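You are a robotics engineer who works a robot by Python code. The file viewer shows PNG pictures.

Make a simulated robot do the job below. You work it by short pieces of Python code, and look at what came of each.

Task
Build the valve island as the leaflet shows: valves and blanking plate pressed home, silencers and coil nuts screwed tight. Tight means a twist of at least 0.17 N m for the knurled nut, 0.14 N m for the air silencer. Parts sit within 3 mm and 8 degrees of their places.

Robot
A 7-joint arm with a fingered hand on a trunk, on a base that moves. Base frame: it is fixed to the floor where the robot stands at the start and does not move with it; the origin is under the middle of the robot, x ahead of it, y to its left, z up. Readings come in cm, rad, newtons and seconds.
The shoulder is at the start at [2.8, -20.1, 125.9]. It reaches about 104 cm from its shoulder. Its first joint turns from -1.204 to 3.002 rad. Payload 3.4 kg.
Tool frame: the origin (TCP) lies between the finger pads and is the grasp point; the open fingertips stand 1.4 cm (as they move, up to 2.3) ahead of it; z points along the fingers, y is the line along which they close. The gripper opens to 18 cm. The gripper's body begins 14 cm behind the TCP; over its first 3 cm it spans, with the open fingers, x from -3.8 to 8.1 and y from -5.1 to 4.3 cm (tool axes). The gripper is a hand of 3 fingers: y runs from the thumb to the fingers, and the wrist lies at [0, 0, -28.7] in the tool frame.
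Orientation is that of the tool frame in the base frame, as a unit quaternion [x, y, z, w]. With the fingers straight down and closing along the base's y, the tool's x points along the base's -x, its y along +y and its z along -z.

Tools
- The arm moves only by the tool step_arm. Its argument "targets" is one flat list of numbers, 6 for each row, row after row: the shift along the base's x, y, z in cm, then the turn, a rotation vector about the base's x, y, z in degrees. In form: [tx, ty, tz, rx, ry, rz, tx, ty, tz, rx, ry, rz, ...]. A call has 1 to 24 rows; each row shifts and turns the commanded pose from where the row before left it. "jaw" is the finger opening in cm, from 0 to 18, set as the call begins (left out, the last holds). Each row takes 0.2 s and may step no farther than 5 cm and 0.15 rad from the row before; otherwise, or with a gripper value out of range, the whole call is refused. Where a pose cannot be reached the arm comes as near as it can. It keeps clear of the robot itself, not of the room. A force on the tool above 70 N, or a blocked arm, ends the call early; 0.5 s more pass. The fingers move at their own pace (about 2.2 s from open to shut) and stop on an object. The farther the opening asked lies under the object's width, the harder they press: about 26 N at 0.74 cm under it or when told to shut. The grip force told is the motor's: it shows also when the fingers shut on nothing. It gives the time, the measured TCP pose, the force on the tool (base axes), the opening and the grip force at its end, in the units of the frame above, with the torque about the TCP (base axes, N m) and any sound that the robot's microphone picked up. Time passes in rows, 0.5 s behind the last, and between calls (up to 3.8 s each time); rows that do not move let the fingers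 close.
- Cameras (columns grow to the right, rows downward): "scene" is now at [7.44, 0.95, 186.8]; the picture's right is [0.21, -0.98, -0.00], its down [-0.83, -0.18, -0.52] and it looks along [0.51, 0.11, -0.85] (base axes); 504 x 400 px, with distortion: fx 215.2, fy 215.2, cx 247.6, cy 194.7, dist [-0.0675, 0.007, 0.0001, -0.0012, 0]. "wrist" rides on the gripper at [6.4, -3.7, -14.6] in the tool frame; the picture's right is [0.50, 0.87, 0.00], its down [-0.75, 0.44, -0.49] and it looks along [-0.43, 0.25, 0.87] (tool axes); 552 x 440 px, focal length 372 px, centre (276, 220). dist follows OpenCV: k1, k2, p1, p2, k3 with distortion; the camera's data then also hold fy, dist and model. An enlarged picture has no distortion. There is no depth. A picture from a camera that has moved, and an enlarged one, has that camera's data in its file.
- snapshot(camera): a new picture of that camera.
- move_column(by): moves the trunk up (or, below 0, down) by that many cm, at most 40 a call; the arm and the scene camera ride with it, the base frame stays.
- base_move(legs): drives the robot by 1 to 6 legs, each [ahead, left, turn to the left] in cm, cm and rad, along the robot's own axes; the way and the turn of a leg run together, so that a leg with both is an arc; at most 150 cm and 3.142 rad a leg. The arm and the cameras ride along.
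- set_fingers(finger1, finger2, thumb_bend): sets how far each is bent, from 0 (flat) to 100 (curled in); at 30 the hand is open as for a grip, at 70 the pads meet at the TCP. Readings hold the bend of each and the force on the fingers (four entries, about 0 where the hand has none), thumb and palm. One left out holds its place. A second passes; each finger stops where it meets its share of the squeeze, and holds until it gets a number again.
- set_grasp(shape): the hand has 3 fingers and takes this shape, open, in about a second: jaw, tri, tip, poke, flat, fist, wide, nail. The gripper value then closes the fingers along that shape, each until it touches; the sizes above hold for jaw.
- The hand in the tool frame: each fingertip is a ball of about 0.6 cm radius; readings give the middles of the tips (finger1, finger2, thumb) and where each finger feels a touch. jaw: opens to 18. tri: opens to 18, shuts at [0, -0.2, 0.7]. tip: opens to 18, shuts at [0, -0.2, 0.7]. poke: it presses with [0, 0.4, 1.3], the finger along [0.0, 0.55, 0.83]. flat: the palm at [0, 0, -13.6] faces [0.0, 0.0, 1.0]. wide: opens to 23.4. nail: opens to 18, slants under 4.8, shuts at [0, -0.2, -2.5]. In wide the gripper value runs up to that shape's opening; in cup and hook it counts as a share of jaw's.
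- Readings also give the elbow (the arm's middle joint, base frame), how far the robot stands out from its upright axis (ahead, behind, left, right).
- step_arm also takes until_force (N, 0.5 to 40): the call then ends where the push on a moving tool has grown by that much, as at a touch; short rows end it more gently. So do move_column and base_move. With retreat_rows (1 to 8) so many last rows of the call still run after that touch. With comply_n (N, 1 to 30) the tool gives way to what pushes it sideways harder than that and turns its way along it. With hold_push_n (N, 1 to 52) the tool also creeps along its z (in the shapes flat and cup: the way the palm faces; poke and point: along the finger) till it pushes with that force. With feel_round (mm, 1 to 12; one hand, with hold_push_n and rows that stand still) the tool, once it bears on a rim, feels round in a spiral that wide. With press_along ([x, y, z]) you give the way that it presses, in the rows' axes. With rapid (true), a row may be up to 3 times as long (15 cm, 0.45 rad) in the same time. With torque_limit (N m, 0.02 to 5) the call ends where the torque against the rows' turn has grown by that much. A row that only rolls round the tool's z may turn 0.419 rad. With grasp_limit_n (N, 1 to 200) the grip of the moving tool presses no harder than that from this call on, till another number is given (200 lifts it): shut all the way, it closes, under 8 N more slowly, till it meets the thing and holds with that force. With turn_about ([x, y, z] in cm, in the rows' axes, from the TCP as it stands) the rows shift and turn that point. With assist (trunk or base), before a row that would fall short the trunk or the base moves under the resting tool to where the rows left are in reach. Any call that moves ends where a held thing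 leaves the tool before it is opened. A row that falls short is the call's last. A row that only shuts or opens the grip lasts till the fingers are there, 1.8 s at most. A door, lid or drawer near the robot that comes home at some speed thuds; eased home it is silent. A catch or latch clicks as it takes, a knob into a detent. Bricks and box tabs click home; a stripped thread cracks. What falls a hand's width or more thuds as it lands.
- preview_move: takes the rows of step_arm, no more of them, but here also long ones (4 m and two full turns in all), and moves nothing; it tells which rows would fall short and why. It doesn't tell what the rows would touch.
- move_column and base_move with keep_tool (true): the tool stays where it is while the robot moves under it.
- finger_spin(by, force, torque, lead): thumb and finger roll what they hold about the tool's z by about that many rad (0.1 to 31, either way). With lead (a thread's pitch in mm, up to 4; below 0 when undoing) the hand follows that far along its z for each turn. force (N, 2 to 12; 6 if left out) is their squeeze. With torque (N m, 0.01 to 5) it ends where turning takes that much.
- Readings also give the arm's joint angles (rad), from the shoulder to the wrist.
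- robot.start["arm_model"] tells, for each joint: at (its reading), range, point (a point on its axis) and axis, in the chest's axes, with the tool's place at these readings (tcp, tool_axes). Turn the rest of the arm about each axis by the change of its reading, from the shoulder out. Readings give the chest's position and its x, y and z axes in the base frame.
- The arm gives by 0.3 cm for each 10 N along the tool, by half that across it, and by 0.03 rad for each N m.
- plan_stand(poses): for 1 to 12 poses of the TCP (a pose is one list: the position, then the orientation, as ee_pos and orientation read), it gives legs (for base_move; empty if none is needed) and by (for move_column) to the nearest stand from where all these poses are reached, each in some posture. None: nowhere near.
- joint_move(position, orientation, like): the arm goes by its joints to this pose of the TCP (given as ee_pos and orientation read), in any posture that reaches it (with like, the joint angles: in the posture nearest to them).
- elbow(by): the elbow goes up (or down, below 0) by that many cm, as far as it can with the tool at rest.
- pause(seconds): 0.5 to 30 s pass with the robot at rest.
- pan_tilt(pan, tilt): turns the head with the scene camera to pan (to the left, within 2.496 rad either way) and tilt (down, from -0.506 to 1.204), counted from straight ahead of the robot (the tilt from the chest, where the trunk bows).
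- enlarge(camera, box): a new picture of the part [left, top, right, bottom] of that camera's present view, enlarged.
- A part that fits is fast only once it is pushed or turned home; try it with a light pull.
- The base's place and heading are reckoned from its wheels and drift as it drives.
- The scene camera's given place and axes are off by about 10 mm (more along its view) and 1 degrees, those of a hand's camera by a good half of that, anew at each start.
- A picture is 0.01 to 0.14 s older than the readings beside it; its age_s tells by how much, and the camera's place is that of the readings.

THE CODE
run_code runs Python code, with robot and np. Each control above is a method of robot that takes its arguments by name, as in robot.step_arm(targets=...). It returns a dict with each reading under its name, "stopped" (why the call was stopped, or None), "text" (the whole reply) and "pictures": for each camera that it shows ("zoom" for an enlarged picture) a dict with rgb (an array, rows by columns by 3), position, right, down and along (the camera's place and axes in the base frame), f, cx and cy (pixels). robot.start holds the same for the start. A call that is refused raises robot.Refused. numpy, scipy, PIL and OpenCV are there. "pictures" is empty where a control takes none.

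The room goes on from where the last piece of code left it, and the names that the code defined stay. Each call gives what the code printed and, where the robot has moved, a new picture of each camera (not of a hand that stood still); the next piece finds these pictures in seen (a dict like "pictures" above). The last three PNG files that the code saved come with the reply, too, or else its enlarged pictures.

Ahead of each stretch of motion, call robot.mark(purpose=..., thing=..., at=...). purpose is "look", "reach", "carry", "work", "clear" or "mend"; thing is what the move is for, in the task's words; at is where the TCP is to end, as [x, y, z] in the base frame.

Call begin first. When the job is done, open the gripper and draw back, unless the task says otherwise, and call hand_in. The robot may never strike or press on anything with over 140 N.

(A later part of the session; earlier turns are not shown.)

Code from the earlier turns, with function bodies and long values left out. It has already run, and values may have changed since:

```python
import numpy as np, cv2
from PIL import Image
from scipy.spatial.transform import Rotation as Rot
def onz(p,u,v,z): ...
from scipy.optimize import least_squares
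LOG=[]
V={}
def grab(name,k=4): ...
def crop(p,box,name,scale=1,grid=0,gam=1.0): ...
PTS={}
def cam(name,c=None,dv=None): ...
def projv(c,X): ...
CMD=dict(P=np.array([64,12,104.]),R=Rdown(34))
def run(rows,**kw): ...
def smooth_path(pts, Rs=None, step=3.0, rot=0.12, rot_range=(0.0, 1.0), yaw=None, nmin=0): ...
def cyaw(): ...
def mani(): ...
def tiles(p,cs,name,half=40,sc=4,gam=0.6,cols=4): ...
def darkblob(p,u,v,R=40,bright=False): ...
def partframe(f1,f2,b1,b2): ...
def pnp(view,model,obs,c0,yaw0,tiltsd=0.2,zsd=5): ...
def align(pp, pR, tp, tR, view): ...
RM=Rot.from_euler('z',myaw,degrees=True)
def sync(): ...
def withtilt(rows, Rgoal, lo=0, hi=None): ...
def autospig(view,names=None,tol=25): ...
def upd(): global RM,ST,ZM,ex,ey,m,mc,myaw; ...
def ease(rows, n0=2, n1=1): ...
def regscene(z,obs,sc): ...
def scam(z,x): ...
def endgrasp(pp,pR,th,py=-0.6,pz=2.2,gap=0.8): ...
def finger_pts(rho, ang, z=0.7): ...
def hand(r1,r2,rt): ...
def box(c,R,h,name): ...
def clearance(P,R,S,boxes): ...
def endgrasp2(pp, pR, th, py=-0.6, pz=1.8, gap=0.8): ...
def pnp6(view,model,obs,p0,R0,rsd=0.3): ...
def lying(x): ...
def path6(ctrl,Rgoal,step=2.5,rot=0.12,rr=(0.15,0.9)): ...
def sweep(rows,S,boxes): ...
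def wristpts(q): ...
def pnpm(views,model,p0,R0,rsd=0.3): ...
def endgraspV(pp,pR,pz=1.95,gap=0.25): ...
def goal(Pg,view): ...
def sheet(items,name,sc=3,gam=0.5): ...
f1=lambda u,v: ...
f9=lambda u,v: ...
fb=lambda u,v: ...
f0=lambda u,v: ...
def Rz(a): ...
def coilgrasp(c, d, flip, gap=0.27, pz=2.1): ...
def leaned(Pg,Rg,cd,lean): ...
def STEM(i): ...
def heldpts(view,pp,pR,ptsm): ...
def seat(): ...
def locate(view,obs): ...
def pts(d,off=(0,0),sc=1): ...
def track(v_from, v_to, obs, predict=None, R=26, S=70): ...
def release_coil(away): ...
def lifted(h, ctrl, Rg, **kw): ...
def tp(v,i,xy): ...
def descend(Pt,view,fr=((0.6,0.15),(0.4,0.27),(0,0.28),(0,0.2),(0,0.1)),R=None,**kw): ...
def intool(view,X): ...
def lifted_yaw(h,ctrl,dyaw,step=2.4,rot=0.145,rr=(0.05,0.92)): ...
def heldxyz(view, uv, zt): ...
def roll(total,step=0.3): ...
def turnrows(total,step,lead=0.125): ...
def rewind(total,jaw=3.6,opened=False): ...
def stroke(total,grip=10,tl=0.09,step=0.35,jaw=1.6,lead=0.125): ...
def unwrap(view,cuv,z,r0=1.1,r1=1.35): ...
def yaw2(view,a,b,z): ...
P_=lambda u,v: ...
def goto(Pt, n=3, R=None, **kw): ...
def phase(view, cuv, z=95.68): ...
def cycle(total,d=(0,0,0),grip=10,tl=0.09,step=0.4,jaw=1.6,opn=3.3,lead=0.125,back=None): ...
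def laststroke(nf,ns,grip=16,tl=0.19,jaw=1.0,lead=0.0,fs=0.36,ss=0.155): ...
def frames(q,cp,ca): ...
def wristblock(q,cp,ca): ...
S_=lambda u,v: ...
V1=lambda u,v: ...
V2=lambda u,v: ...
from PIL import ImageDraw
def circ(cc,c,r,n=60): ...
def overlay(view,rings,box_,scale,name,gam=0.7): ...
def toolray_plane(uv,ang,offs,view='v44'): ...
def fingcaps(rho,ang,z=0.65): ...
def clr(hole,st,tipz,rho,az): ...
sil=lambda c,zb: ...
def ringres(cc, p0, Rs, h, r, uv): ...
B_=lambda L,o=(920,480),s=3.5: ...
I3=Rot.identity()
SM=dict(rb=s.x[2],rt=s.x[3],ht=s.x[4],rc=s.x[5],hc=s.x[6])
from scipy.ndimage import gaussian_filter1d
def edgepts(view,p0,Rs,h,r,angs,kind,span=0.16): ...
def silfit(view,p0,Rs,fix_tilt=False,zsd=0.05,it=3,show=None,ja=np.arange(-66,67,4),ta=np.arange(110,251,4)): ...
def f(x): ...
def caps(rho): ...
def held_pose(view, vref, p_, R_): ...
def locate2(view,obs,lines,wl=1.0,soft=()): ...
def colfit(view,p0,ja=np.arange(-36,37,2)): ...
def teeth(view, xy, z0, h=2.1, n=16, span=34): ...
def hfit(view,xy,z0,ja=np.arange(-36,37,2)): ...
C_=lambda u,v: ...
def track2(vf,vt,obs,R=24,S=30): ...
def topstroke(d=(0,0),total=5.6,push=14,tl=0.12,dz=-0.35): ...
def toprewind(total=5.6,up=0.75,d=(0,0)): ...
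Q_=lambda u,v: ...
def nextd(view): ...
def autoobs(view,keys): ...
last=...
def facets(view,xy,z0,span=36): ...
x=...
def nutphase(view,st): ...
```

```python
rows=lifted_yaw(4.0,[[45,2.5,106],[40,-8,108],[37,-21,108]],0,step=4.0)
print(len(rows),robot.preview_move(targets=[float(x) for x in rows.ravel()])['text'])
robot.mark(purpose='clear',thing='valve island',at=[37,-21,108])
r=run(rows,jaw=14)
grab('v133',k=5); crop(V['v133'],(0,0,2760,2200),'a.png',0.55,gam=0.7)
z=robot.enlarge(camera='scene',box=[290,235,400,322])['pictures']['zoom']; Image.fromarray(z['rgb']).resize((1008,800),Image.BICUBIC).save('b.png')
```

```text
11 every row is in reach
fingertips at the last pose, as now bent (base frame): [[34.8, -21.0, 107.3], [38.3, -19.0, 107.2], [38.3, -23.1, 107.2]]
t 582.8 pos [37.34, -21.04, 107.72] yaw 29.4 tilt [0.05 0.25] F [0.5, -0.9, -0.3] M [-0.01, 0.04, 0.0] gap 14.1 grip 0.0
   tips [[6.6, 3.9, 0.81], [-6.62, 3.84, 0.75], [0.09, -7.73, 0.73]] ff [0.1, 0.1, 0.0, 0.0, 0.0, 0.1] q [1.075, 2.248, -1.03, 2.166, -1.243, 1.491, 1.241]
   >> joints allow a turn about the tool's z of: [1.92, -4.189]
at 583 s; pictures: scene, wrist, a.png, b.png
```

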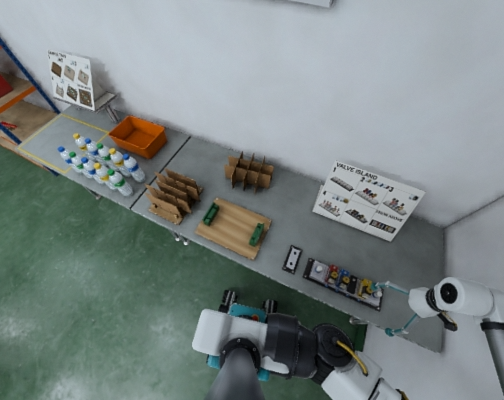

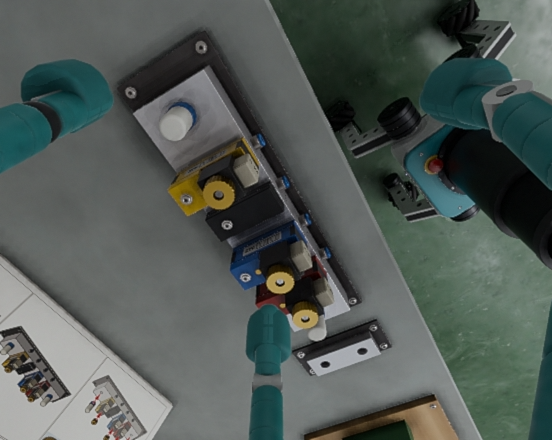

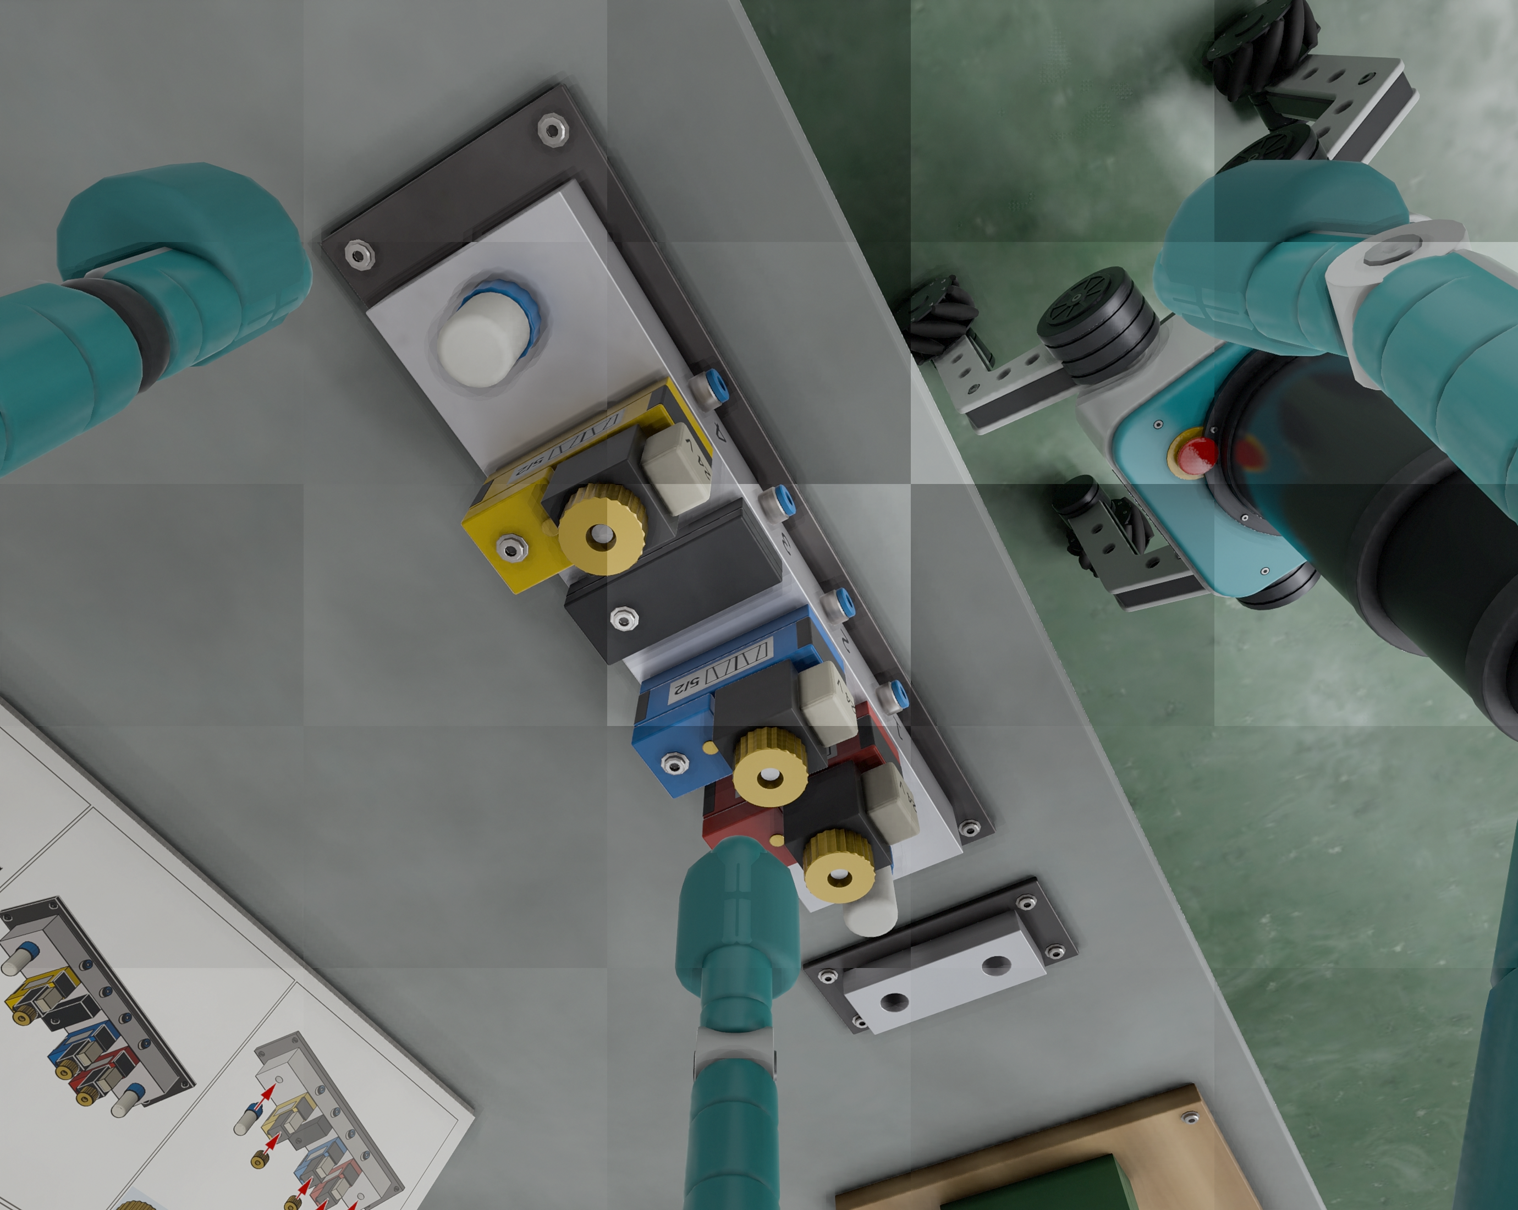

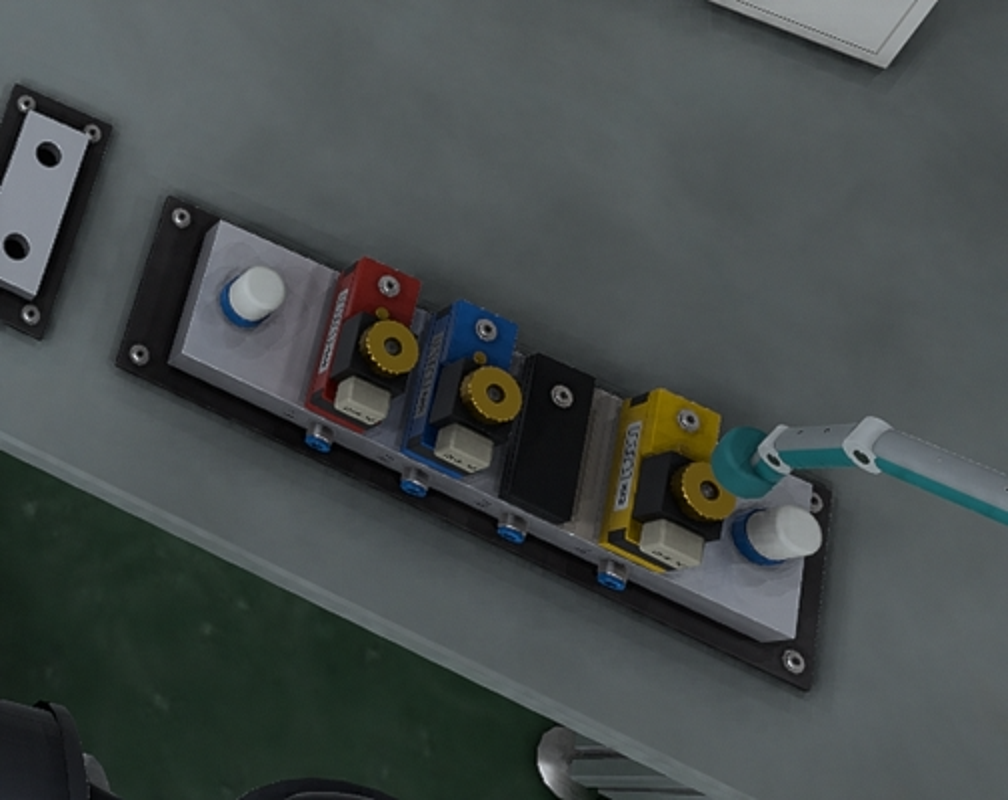

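```python
S_=lambda u,v:(u/0.55,v/0.55)
ob={'scRF':S_(553,130),'scRB':S_(358,256),'cRF':S_(561,191),'cRB':S_(367,314),'scLF':S_(970,829),'cLF':S_(962,853),'h1':S_(996,966),'h2':S_(894,1002)}
locate2('v133',ob,[],soft=('h',)); cc=cam('v133')
for k in ('Yscrew','Yb1','Yb2','Ystem','Kk_screw','Kk_b1','Kk_b2','Kk_f1','Kk_f2','Bscrew','Bb1','Bb2','Bstem','Rb1','Rstem'): print(k,np.round(projv(cc,PTS[k])[0]*0.55,1))
x=colfit('v133',[44.8,-23.77,87.62],ja=np.arange(-60,61,3)); print('sil1 teeth',teeth('v133',x,87.62,span=60),facets('v133',x,87.62,span=60)); x=colfit('v110',[44.85,-23.72,87.64]); print('then',teeth('v110',x,87.64),facets('v110',x,87.64))
print('nuts',[nutphase('v133',i) for i in (1,2,4)])
im=Image.fromarray((255*(V['v133']['rgb']/255.)**0.7).astype(np.uint8)); box_=(780,600,1780,1720); s=1.3
im=im.crop(box_).resize((int(1000*s),int(1120*s)),Image.BICUBIC); d=ImageDraw.Draw(im)
for k in PTS:
    if k[0] in 'YBRK' and k[1:2]!='l':
        u,v=(projv(cc,PTS[k])[0]+.5-box_[:2])*s; d.ellipse([u-2.5,v-2.5,u+2.5,v+2.5],fill=(0,255,0))
for i in (1,2,4):
    c=STEM(i)*[1,1,0]; q=np.array([[1.5,1.42],[1.5,-1.42],[-1.5,-1.42],[-1.5,1.42],[1.5,1.42]]); X=c+RM.apply(np.c_[q,np.full(5,94.55)])
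    d.line([tuple(p) for p in (projv(cc,X)+.5-box_[:2])*s],fill=(255,0,255),width=1)
im.save('a.png')
z=robot.enlarge(camera='scene',box=[310,158,430,250])['pictures']['zoom']; Image.fromarray(z['rgb']).resize((1260,1000),Image.BICUBIC).save('b.png')
```

```text
dv [2.3 1.7 0.6] [-0.002  0.006  0.009] {'scRF': [-0.1, 1.2], 'scRB': [1.3, -1.7], 'cRF': [-0.8, 1.8], 'cRB': [-1.2, -1.5], 'scLF': [-0.2, 0.6], 'cLF': [1.4, -0.5], 'h1': [-0.2, -0.6], 'h2': [-0.0, 0.6]} []
Yscrew [512.5 551.1]
Yb1 [461.7 523.4]
Yb2 [516.6 594.5]
Ystem [604.8 534. ]
Kk_screw [624.9 620.5]
Kk_b1 [609.  666.1]
Kk_b2 [564.6 606.2]
Kk_f1 [781.9 582.8]
Kk_f2 [741.6 516.3]
Bscrew [675.5 767. ]
Bb1 [631.4 743.3]
Bb2 [674.2 798.8]
Bstem [771.4 772.7]
Rb1 [701.9 834.7]
Rstem [839.5 870.2]
axis [ 44.841 -23.785] minus TCP [ 7.501 -2.745] n 41 rms 0.0028
sil1 teeth (2.6, 1.5) {16: (12.7, 0.3), 18: (16.4, 0.3), 20: (4.1, 0.6), 22: (10.8, 0.4), 24: (13.1, 1.8), 28: (7.8, 0.3)}
axis [ 44.833 -23.674] minus TCP [-0.147  0.066] n 37 rms 0.0023
then (3.5, 2.2) {16: (17.9, 0.4), 18: (18.1, 0.3), 20: (11.1, 0.5), 22: (11.8, 1.6), 24: (12.7, 2.0), 28: (0.5, 0.3)}
nuts [(3.8, 0.3, 300), (1.3, 0.1, 300), (0.8, 0.2, 226)]
at 583 s; pictures: a.png, b.png
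```

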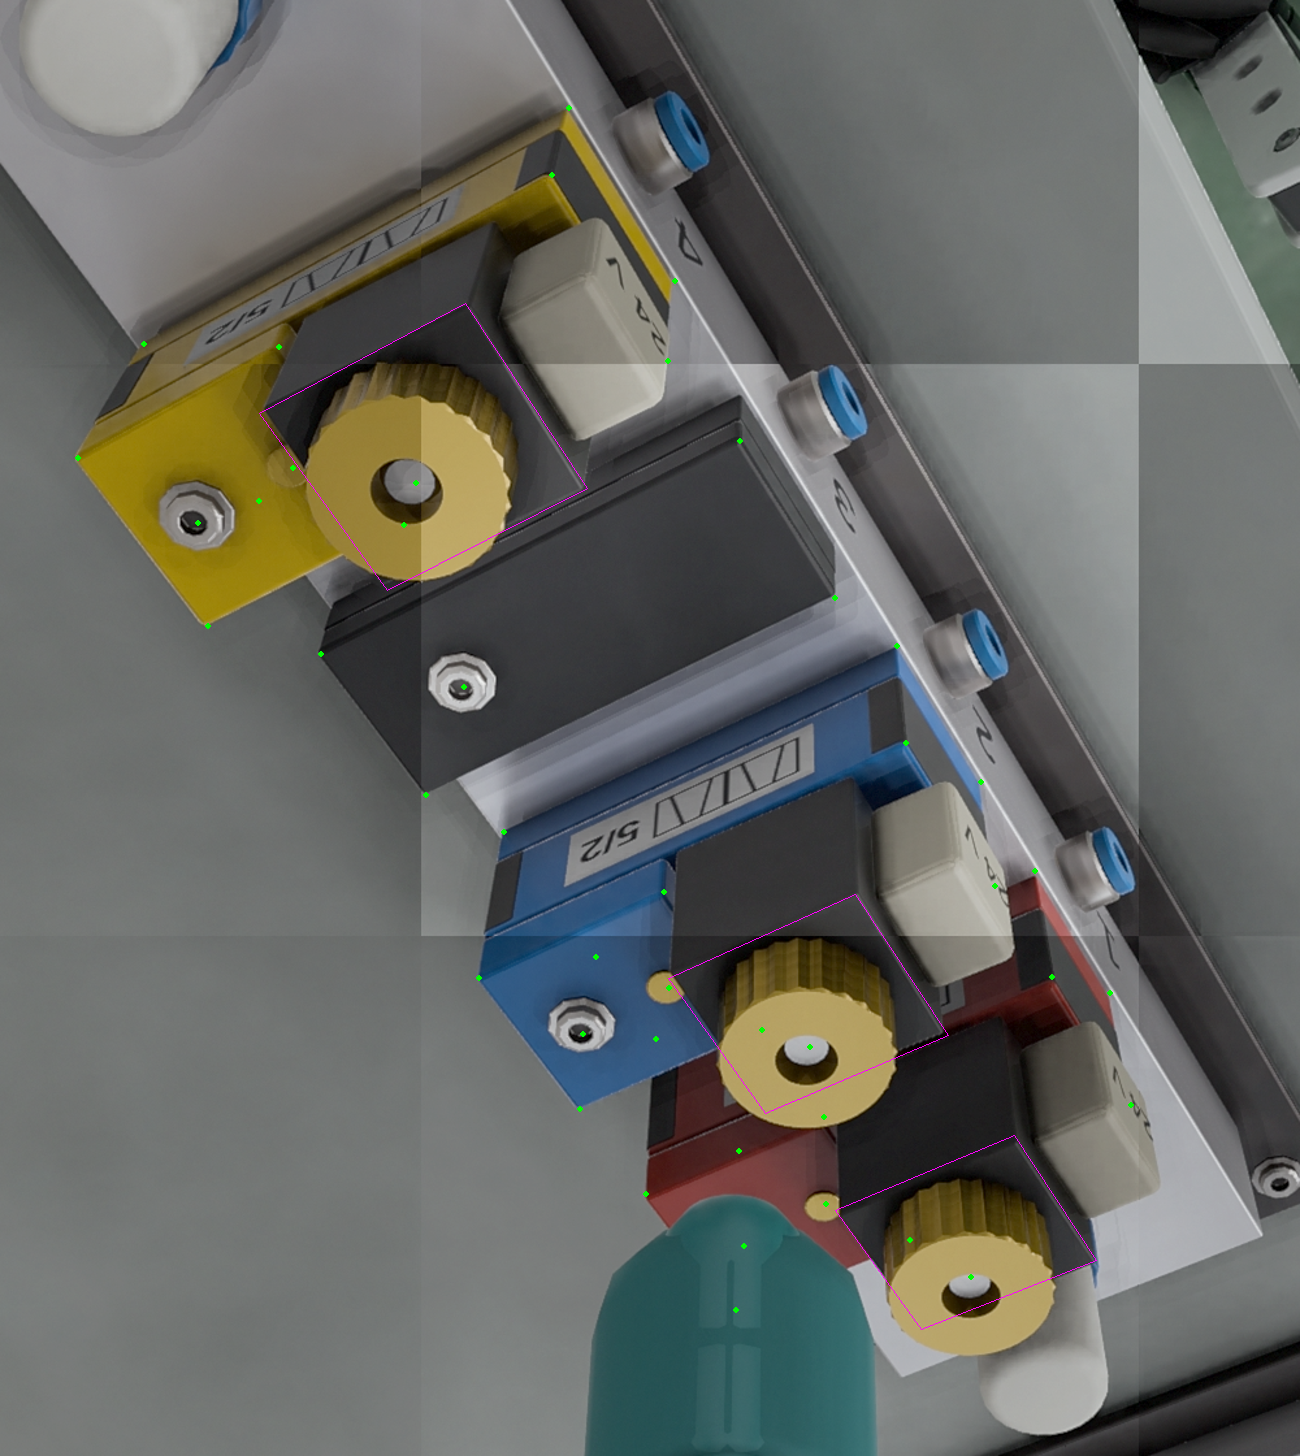

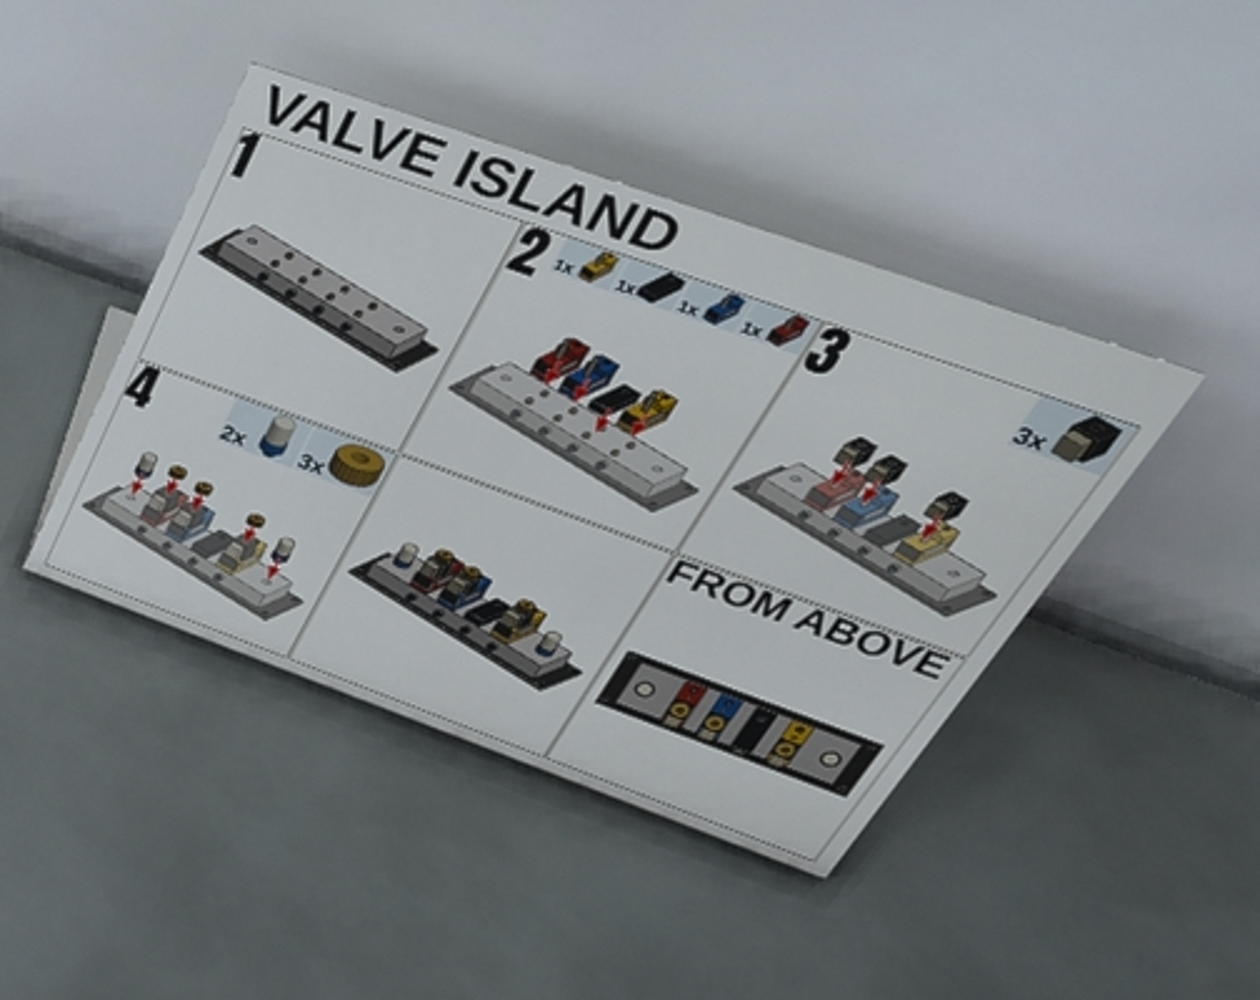

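```python
def nearphase(view,st):
    cc=cam(view); c=STEM(st).copy(); c[2]=95.68
    rgb=V[view]['rgb'].astype(np.float32); g=rgb.mean(2)
    a0=np.arctan2(*(cc['position']-c)[[1,0]]); th=a0+np.radians(np.arange(-45,45,0.25)); zz=np.linspace(94.8,95.4,8)
    X=np.stack([c[0]+1.24*np.cos(th)+0*zz[:,None],c[1]+1.24*np.sin(th)+0*zz[:,None],zz[:,None]+0*th],-1)
    uv=projv(cc,X.reshape(-1,3)).reshape(8,-1,2).astype(np.float32); s=cv2.remap(g,uv[...,0],uv[...,1],cv2.INTER_LINEAR).mean(0); s=s-np.polyval(np.polyfit(th-a0,s,3),th-a0)
    F=(s*np.exp(24j*th)).mean(); return round(float(np.degrees(np.angle(F))/24%15),1),round(float(abs(F)),2)
print([(v,nearphase(v,4)) for v in ('v99','v101','v103','v105','v107')])
a=robot.start['pictures']['scene']['rgb']; b=robot.snapshot(camera='scene')['pictures']['scene']['rgb']
Image.fromarray(np.hstack([a,b])).resize((1764,700),Image.BICUBIC).save('a.png')
print([ (x['time'],l) for x in LOG for l in x['text'].split('\n') if any(w in l for w in ('crack','thud','click','sound'))])
print('max force',max(np.linalg.norm(x['wrist_force']) for x in LOG))
```

```text
[('v99', (3.8, 0.56)), ('v101', (4.0, 0.64)), ('v103', (3.5, 0.77)), ('v105', (3.7, 0.84)), ('v107', (3.7, 0.73))]
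[]
max force 23.571593073019056
at 583 s; pictures: a.png
```

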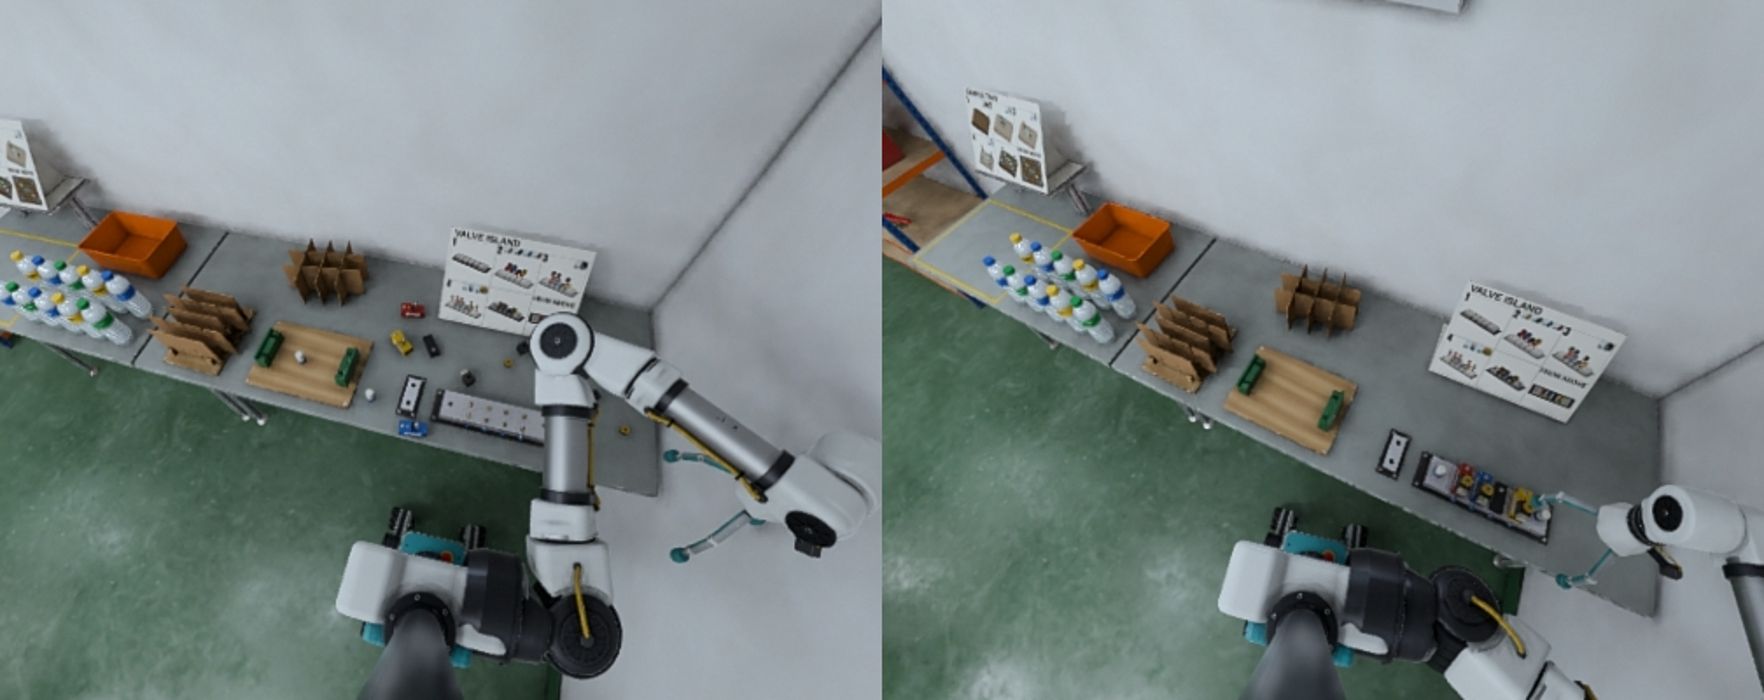

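```python
PTS['K0f2']=np.r_[PTS['Kk_f2'][:2],88.551]; PTS['K0f1']=np.r_[PTS['Kk_f1'][:2],88.551]
items=[('v114','R0f2'),('v119','R0f2'),('v125','R0f2'),('v117','R0f2'),('v114','R0b2'),('v119','R0b2'),('v109','Y0f1'),('v110','Y0b1'),('v105','Y0f1'),('v133','K0f2'),('v133','B0f1'),('v133','R0f1')]
im=Image.new('RGB',(4*400,3*400)); 
for i,(v_,k) in enumerate(items):
    cc=cam(v_); q=projv(cc,PTS[k])[0]; u,v=np.round(q).astype(int); h=50
    t=Image.fromarray((255*(V[v_]['rgb']/255.)**0.6).astype(np.uint8)).crop((u-h,v-h,u+h,v+h)).resize((400,400),Image.BICUBIC); d=ImageDraw.Draw(t)
    for dz,col in ((0,(0,255,0)),(0.2,(0,255,255))):
        p=(projv(cc,PTS[k]+[0,0,dz])[0]+.5-[u-h,v-h])*4; d.ellipse([p[0]-2,p[1]-2,p[0]+2,p[1]+2],fill=col)
    d.text((5,5),v_+' '+k,fill=(255,255,255)); im.paste(t,(i%4*400,i//4*400))
im.save('a.png')
for i,x in enumerate(LOG):
    if x['wrist_force'][2]>9 and x['time']<300: print(i,x['time'],x['ee_pos'],x['wrist_force'],(x['stopped'] or '')[:90])
```

```text
9 29.1 [44.6, -13.88, 90.3] [3.5, -0.3, 17.3] 
25 63.9 [41.42, -19.48, 90.58] [-0.5, -5.0, 10.6] 
27 67.3 [41.61, -18.82, 89.8] [-2.1, -6.5, 14.0] 
33 79.2 [43.53, -18.1, 92.77] [1.6, 0.9, 23.5] 
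41 97.5 [42.07, -8.09, 91.27] [-3.7, -0.5, 17.2] 
50 118.5 [42.1, -3.03, 90.88] [-4.7, -0.2, 17.9]
at 583 s; pictures: a.png
```

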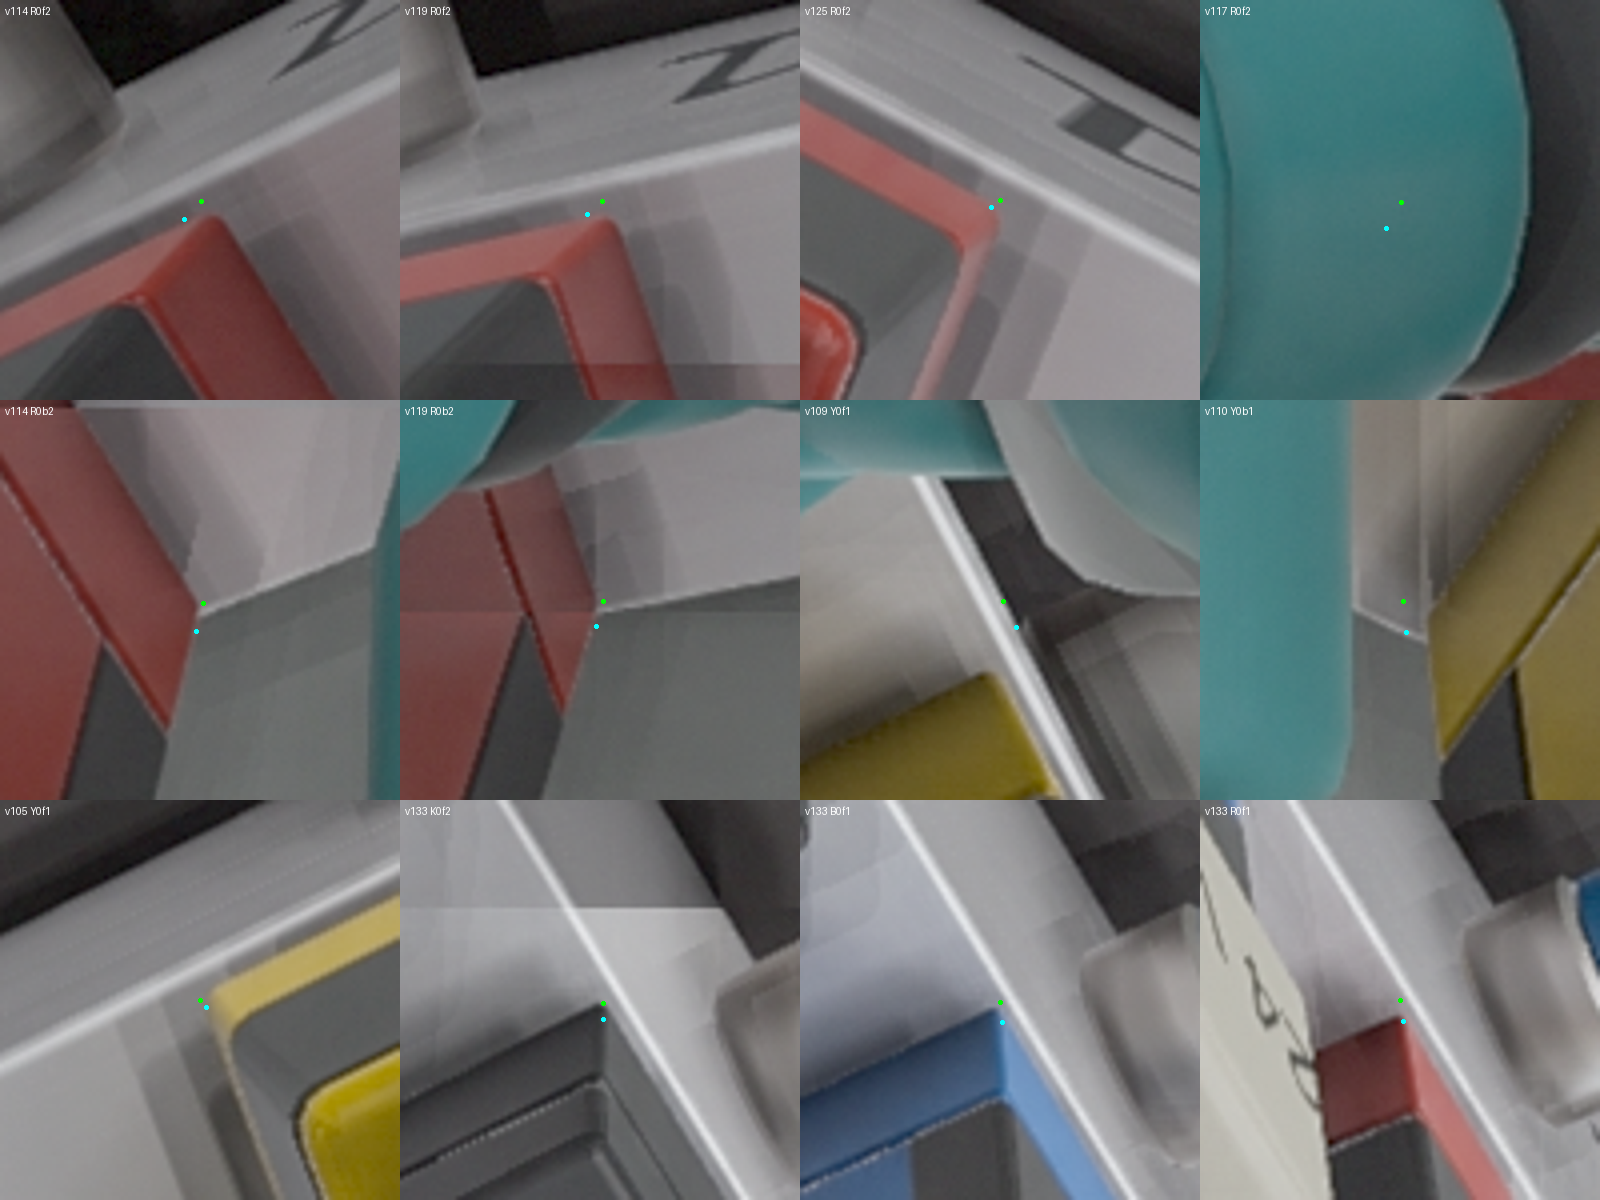

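Request:
hand_in()

```text
Handed in.
```

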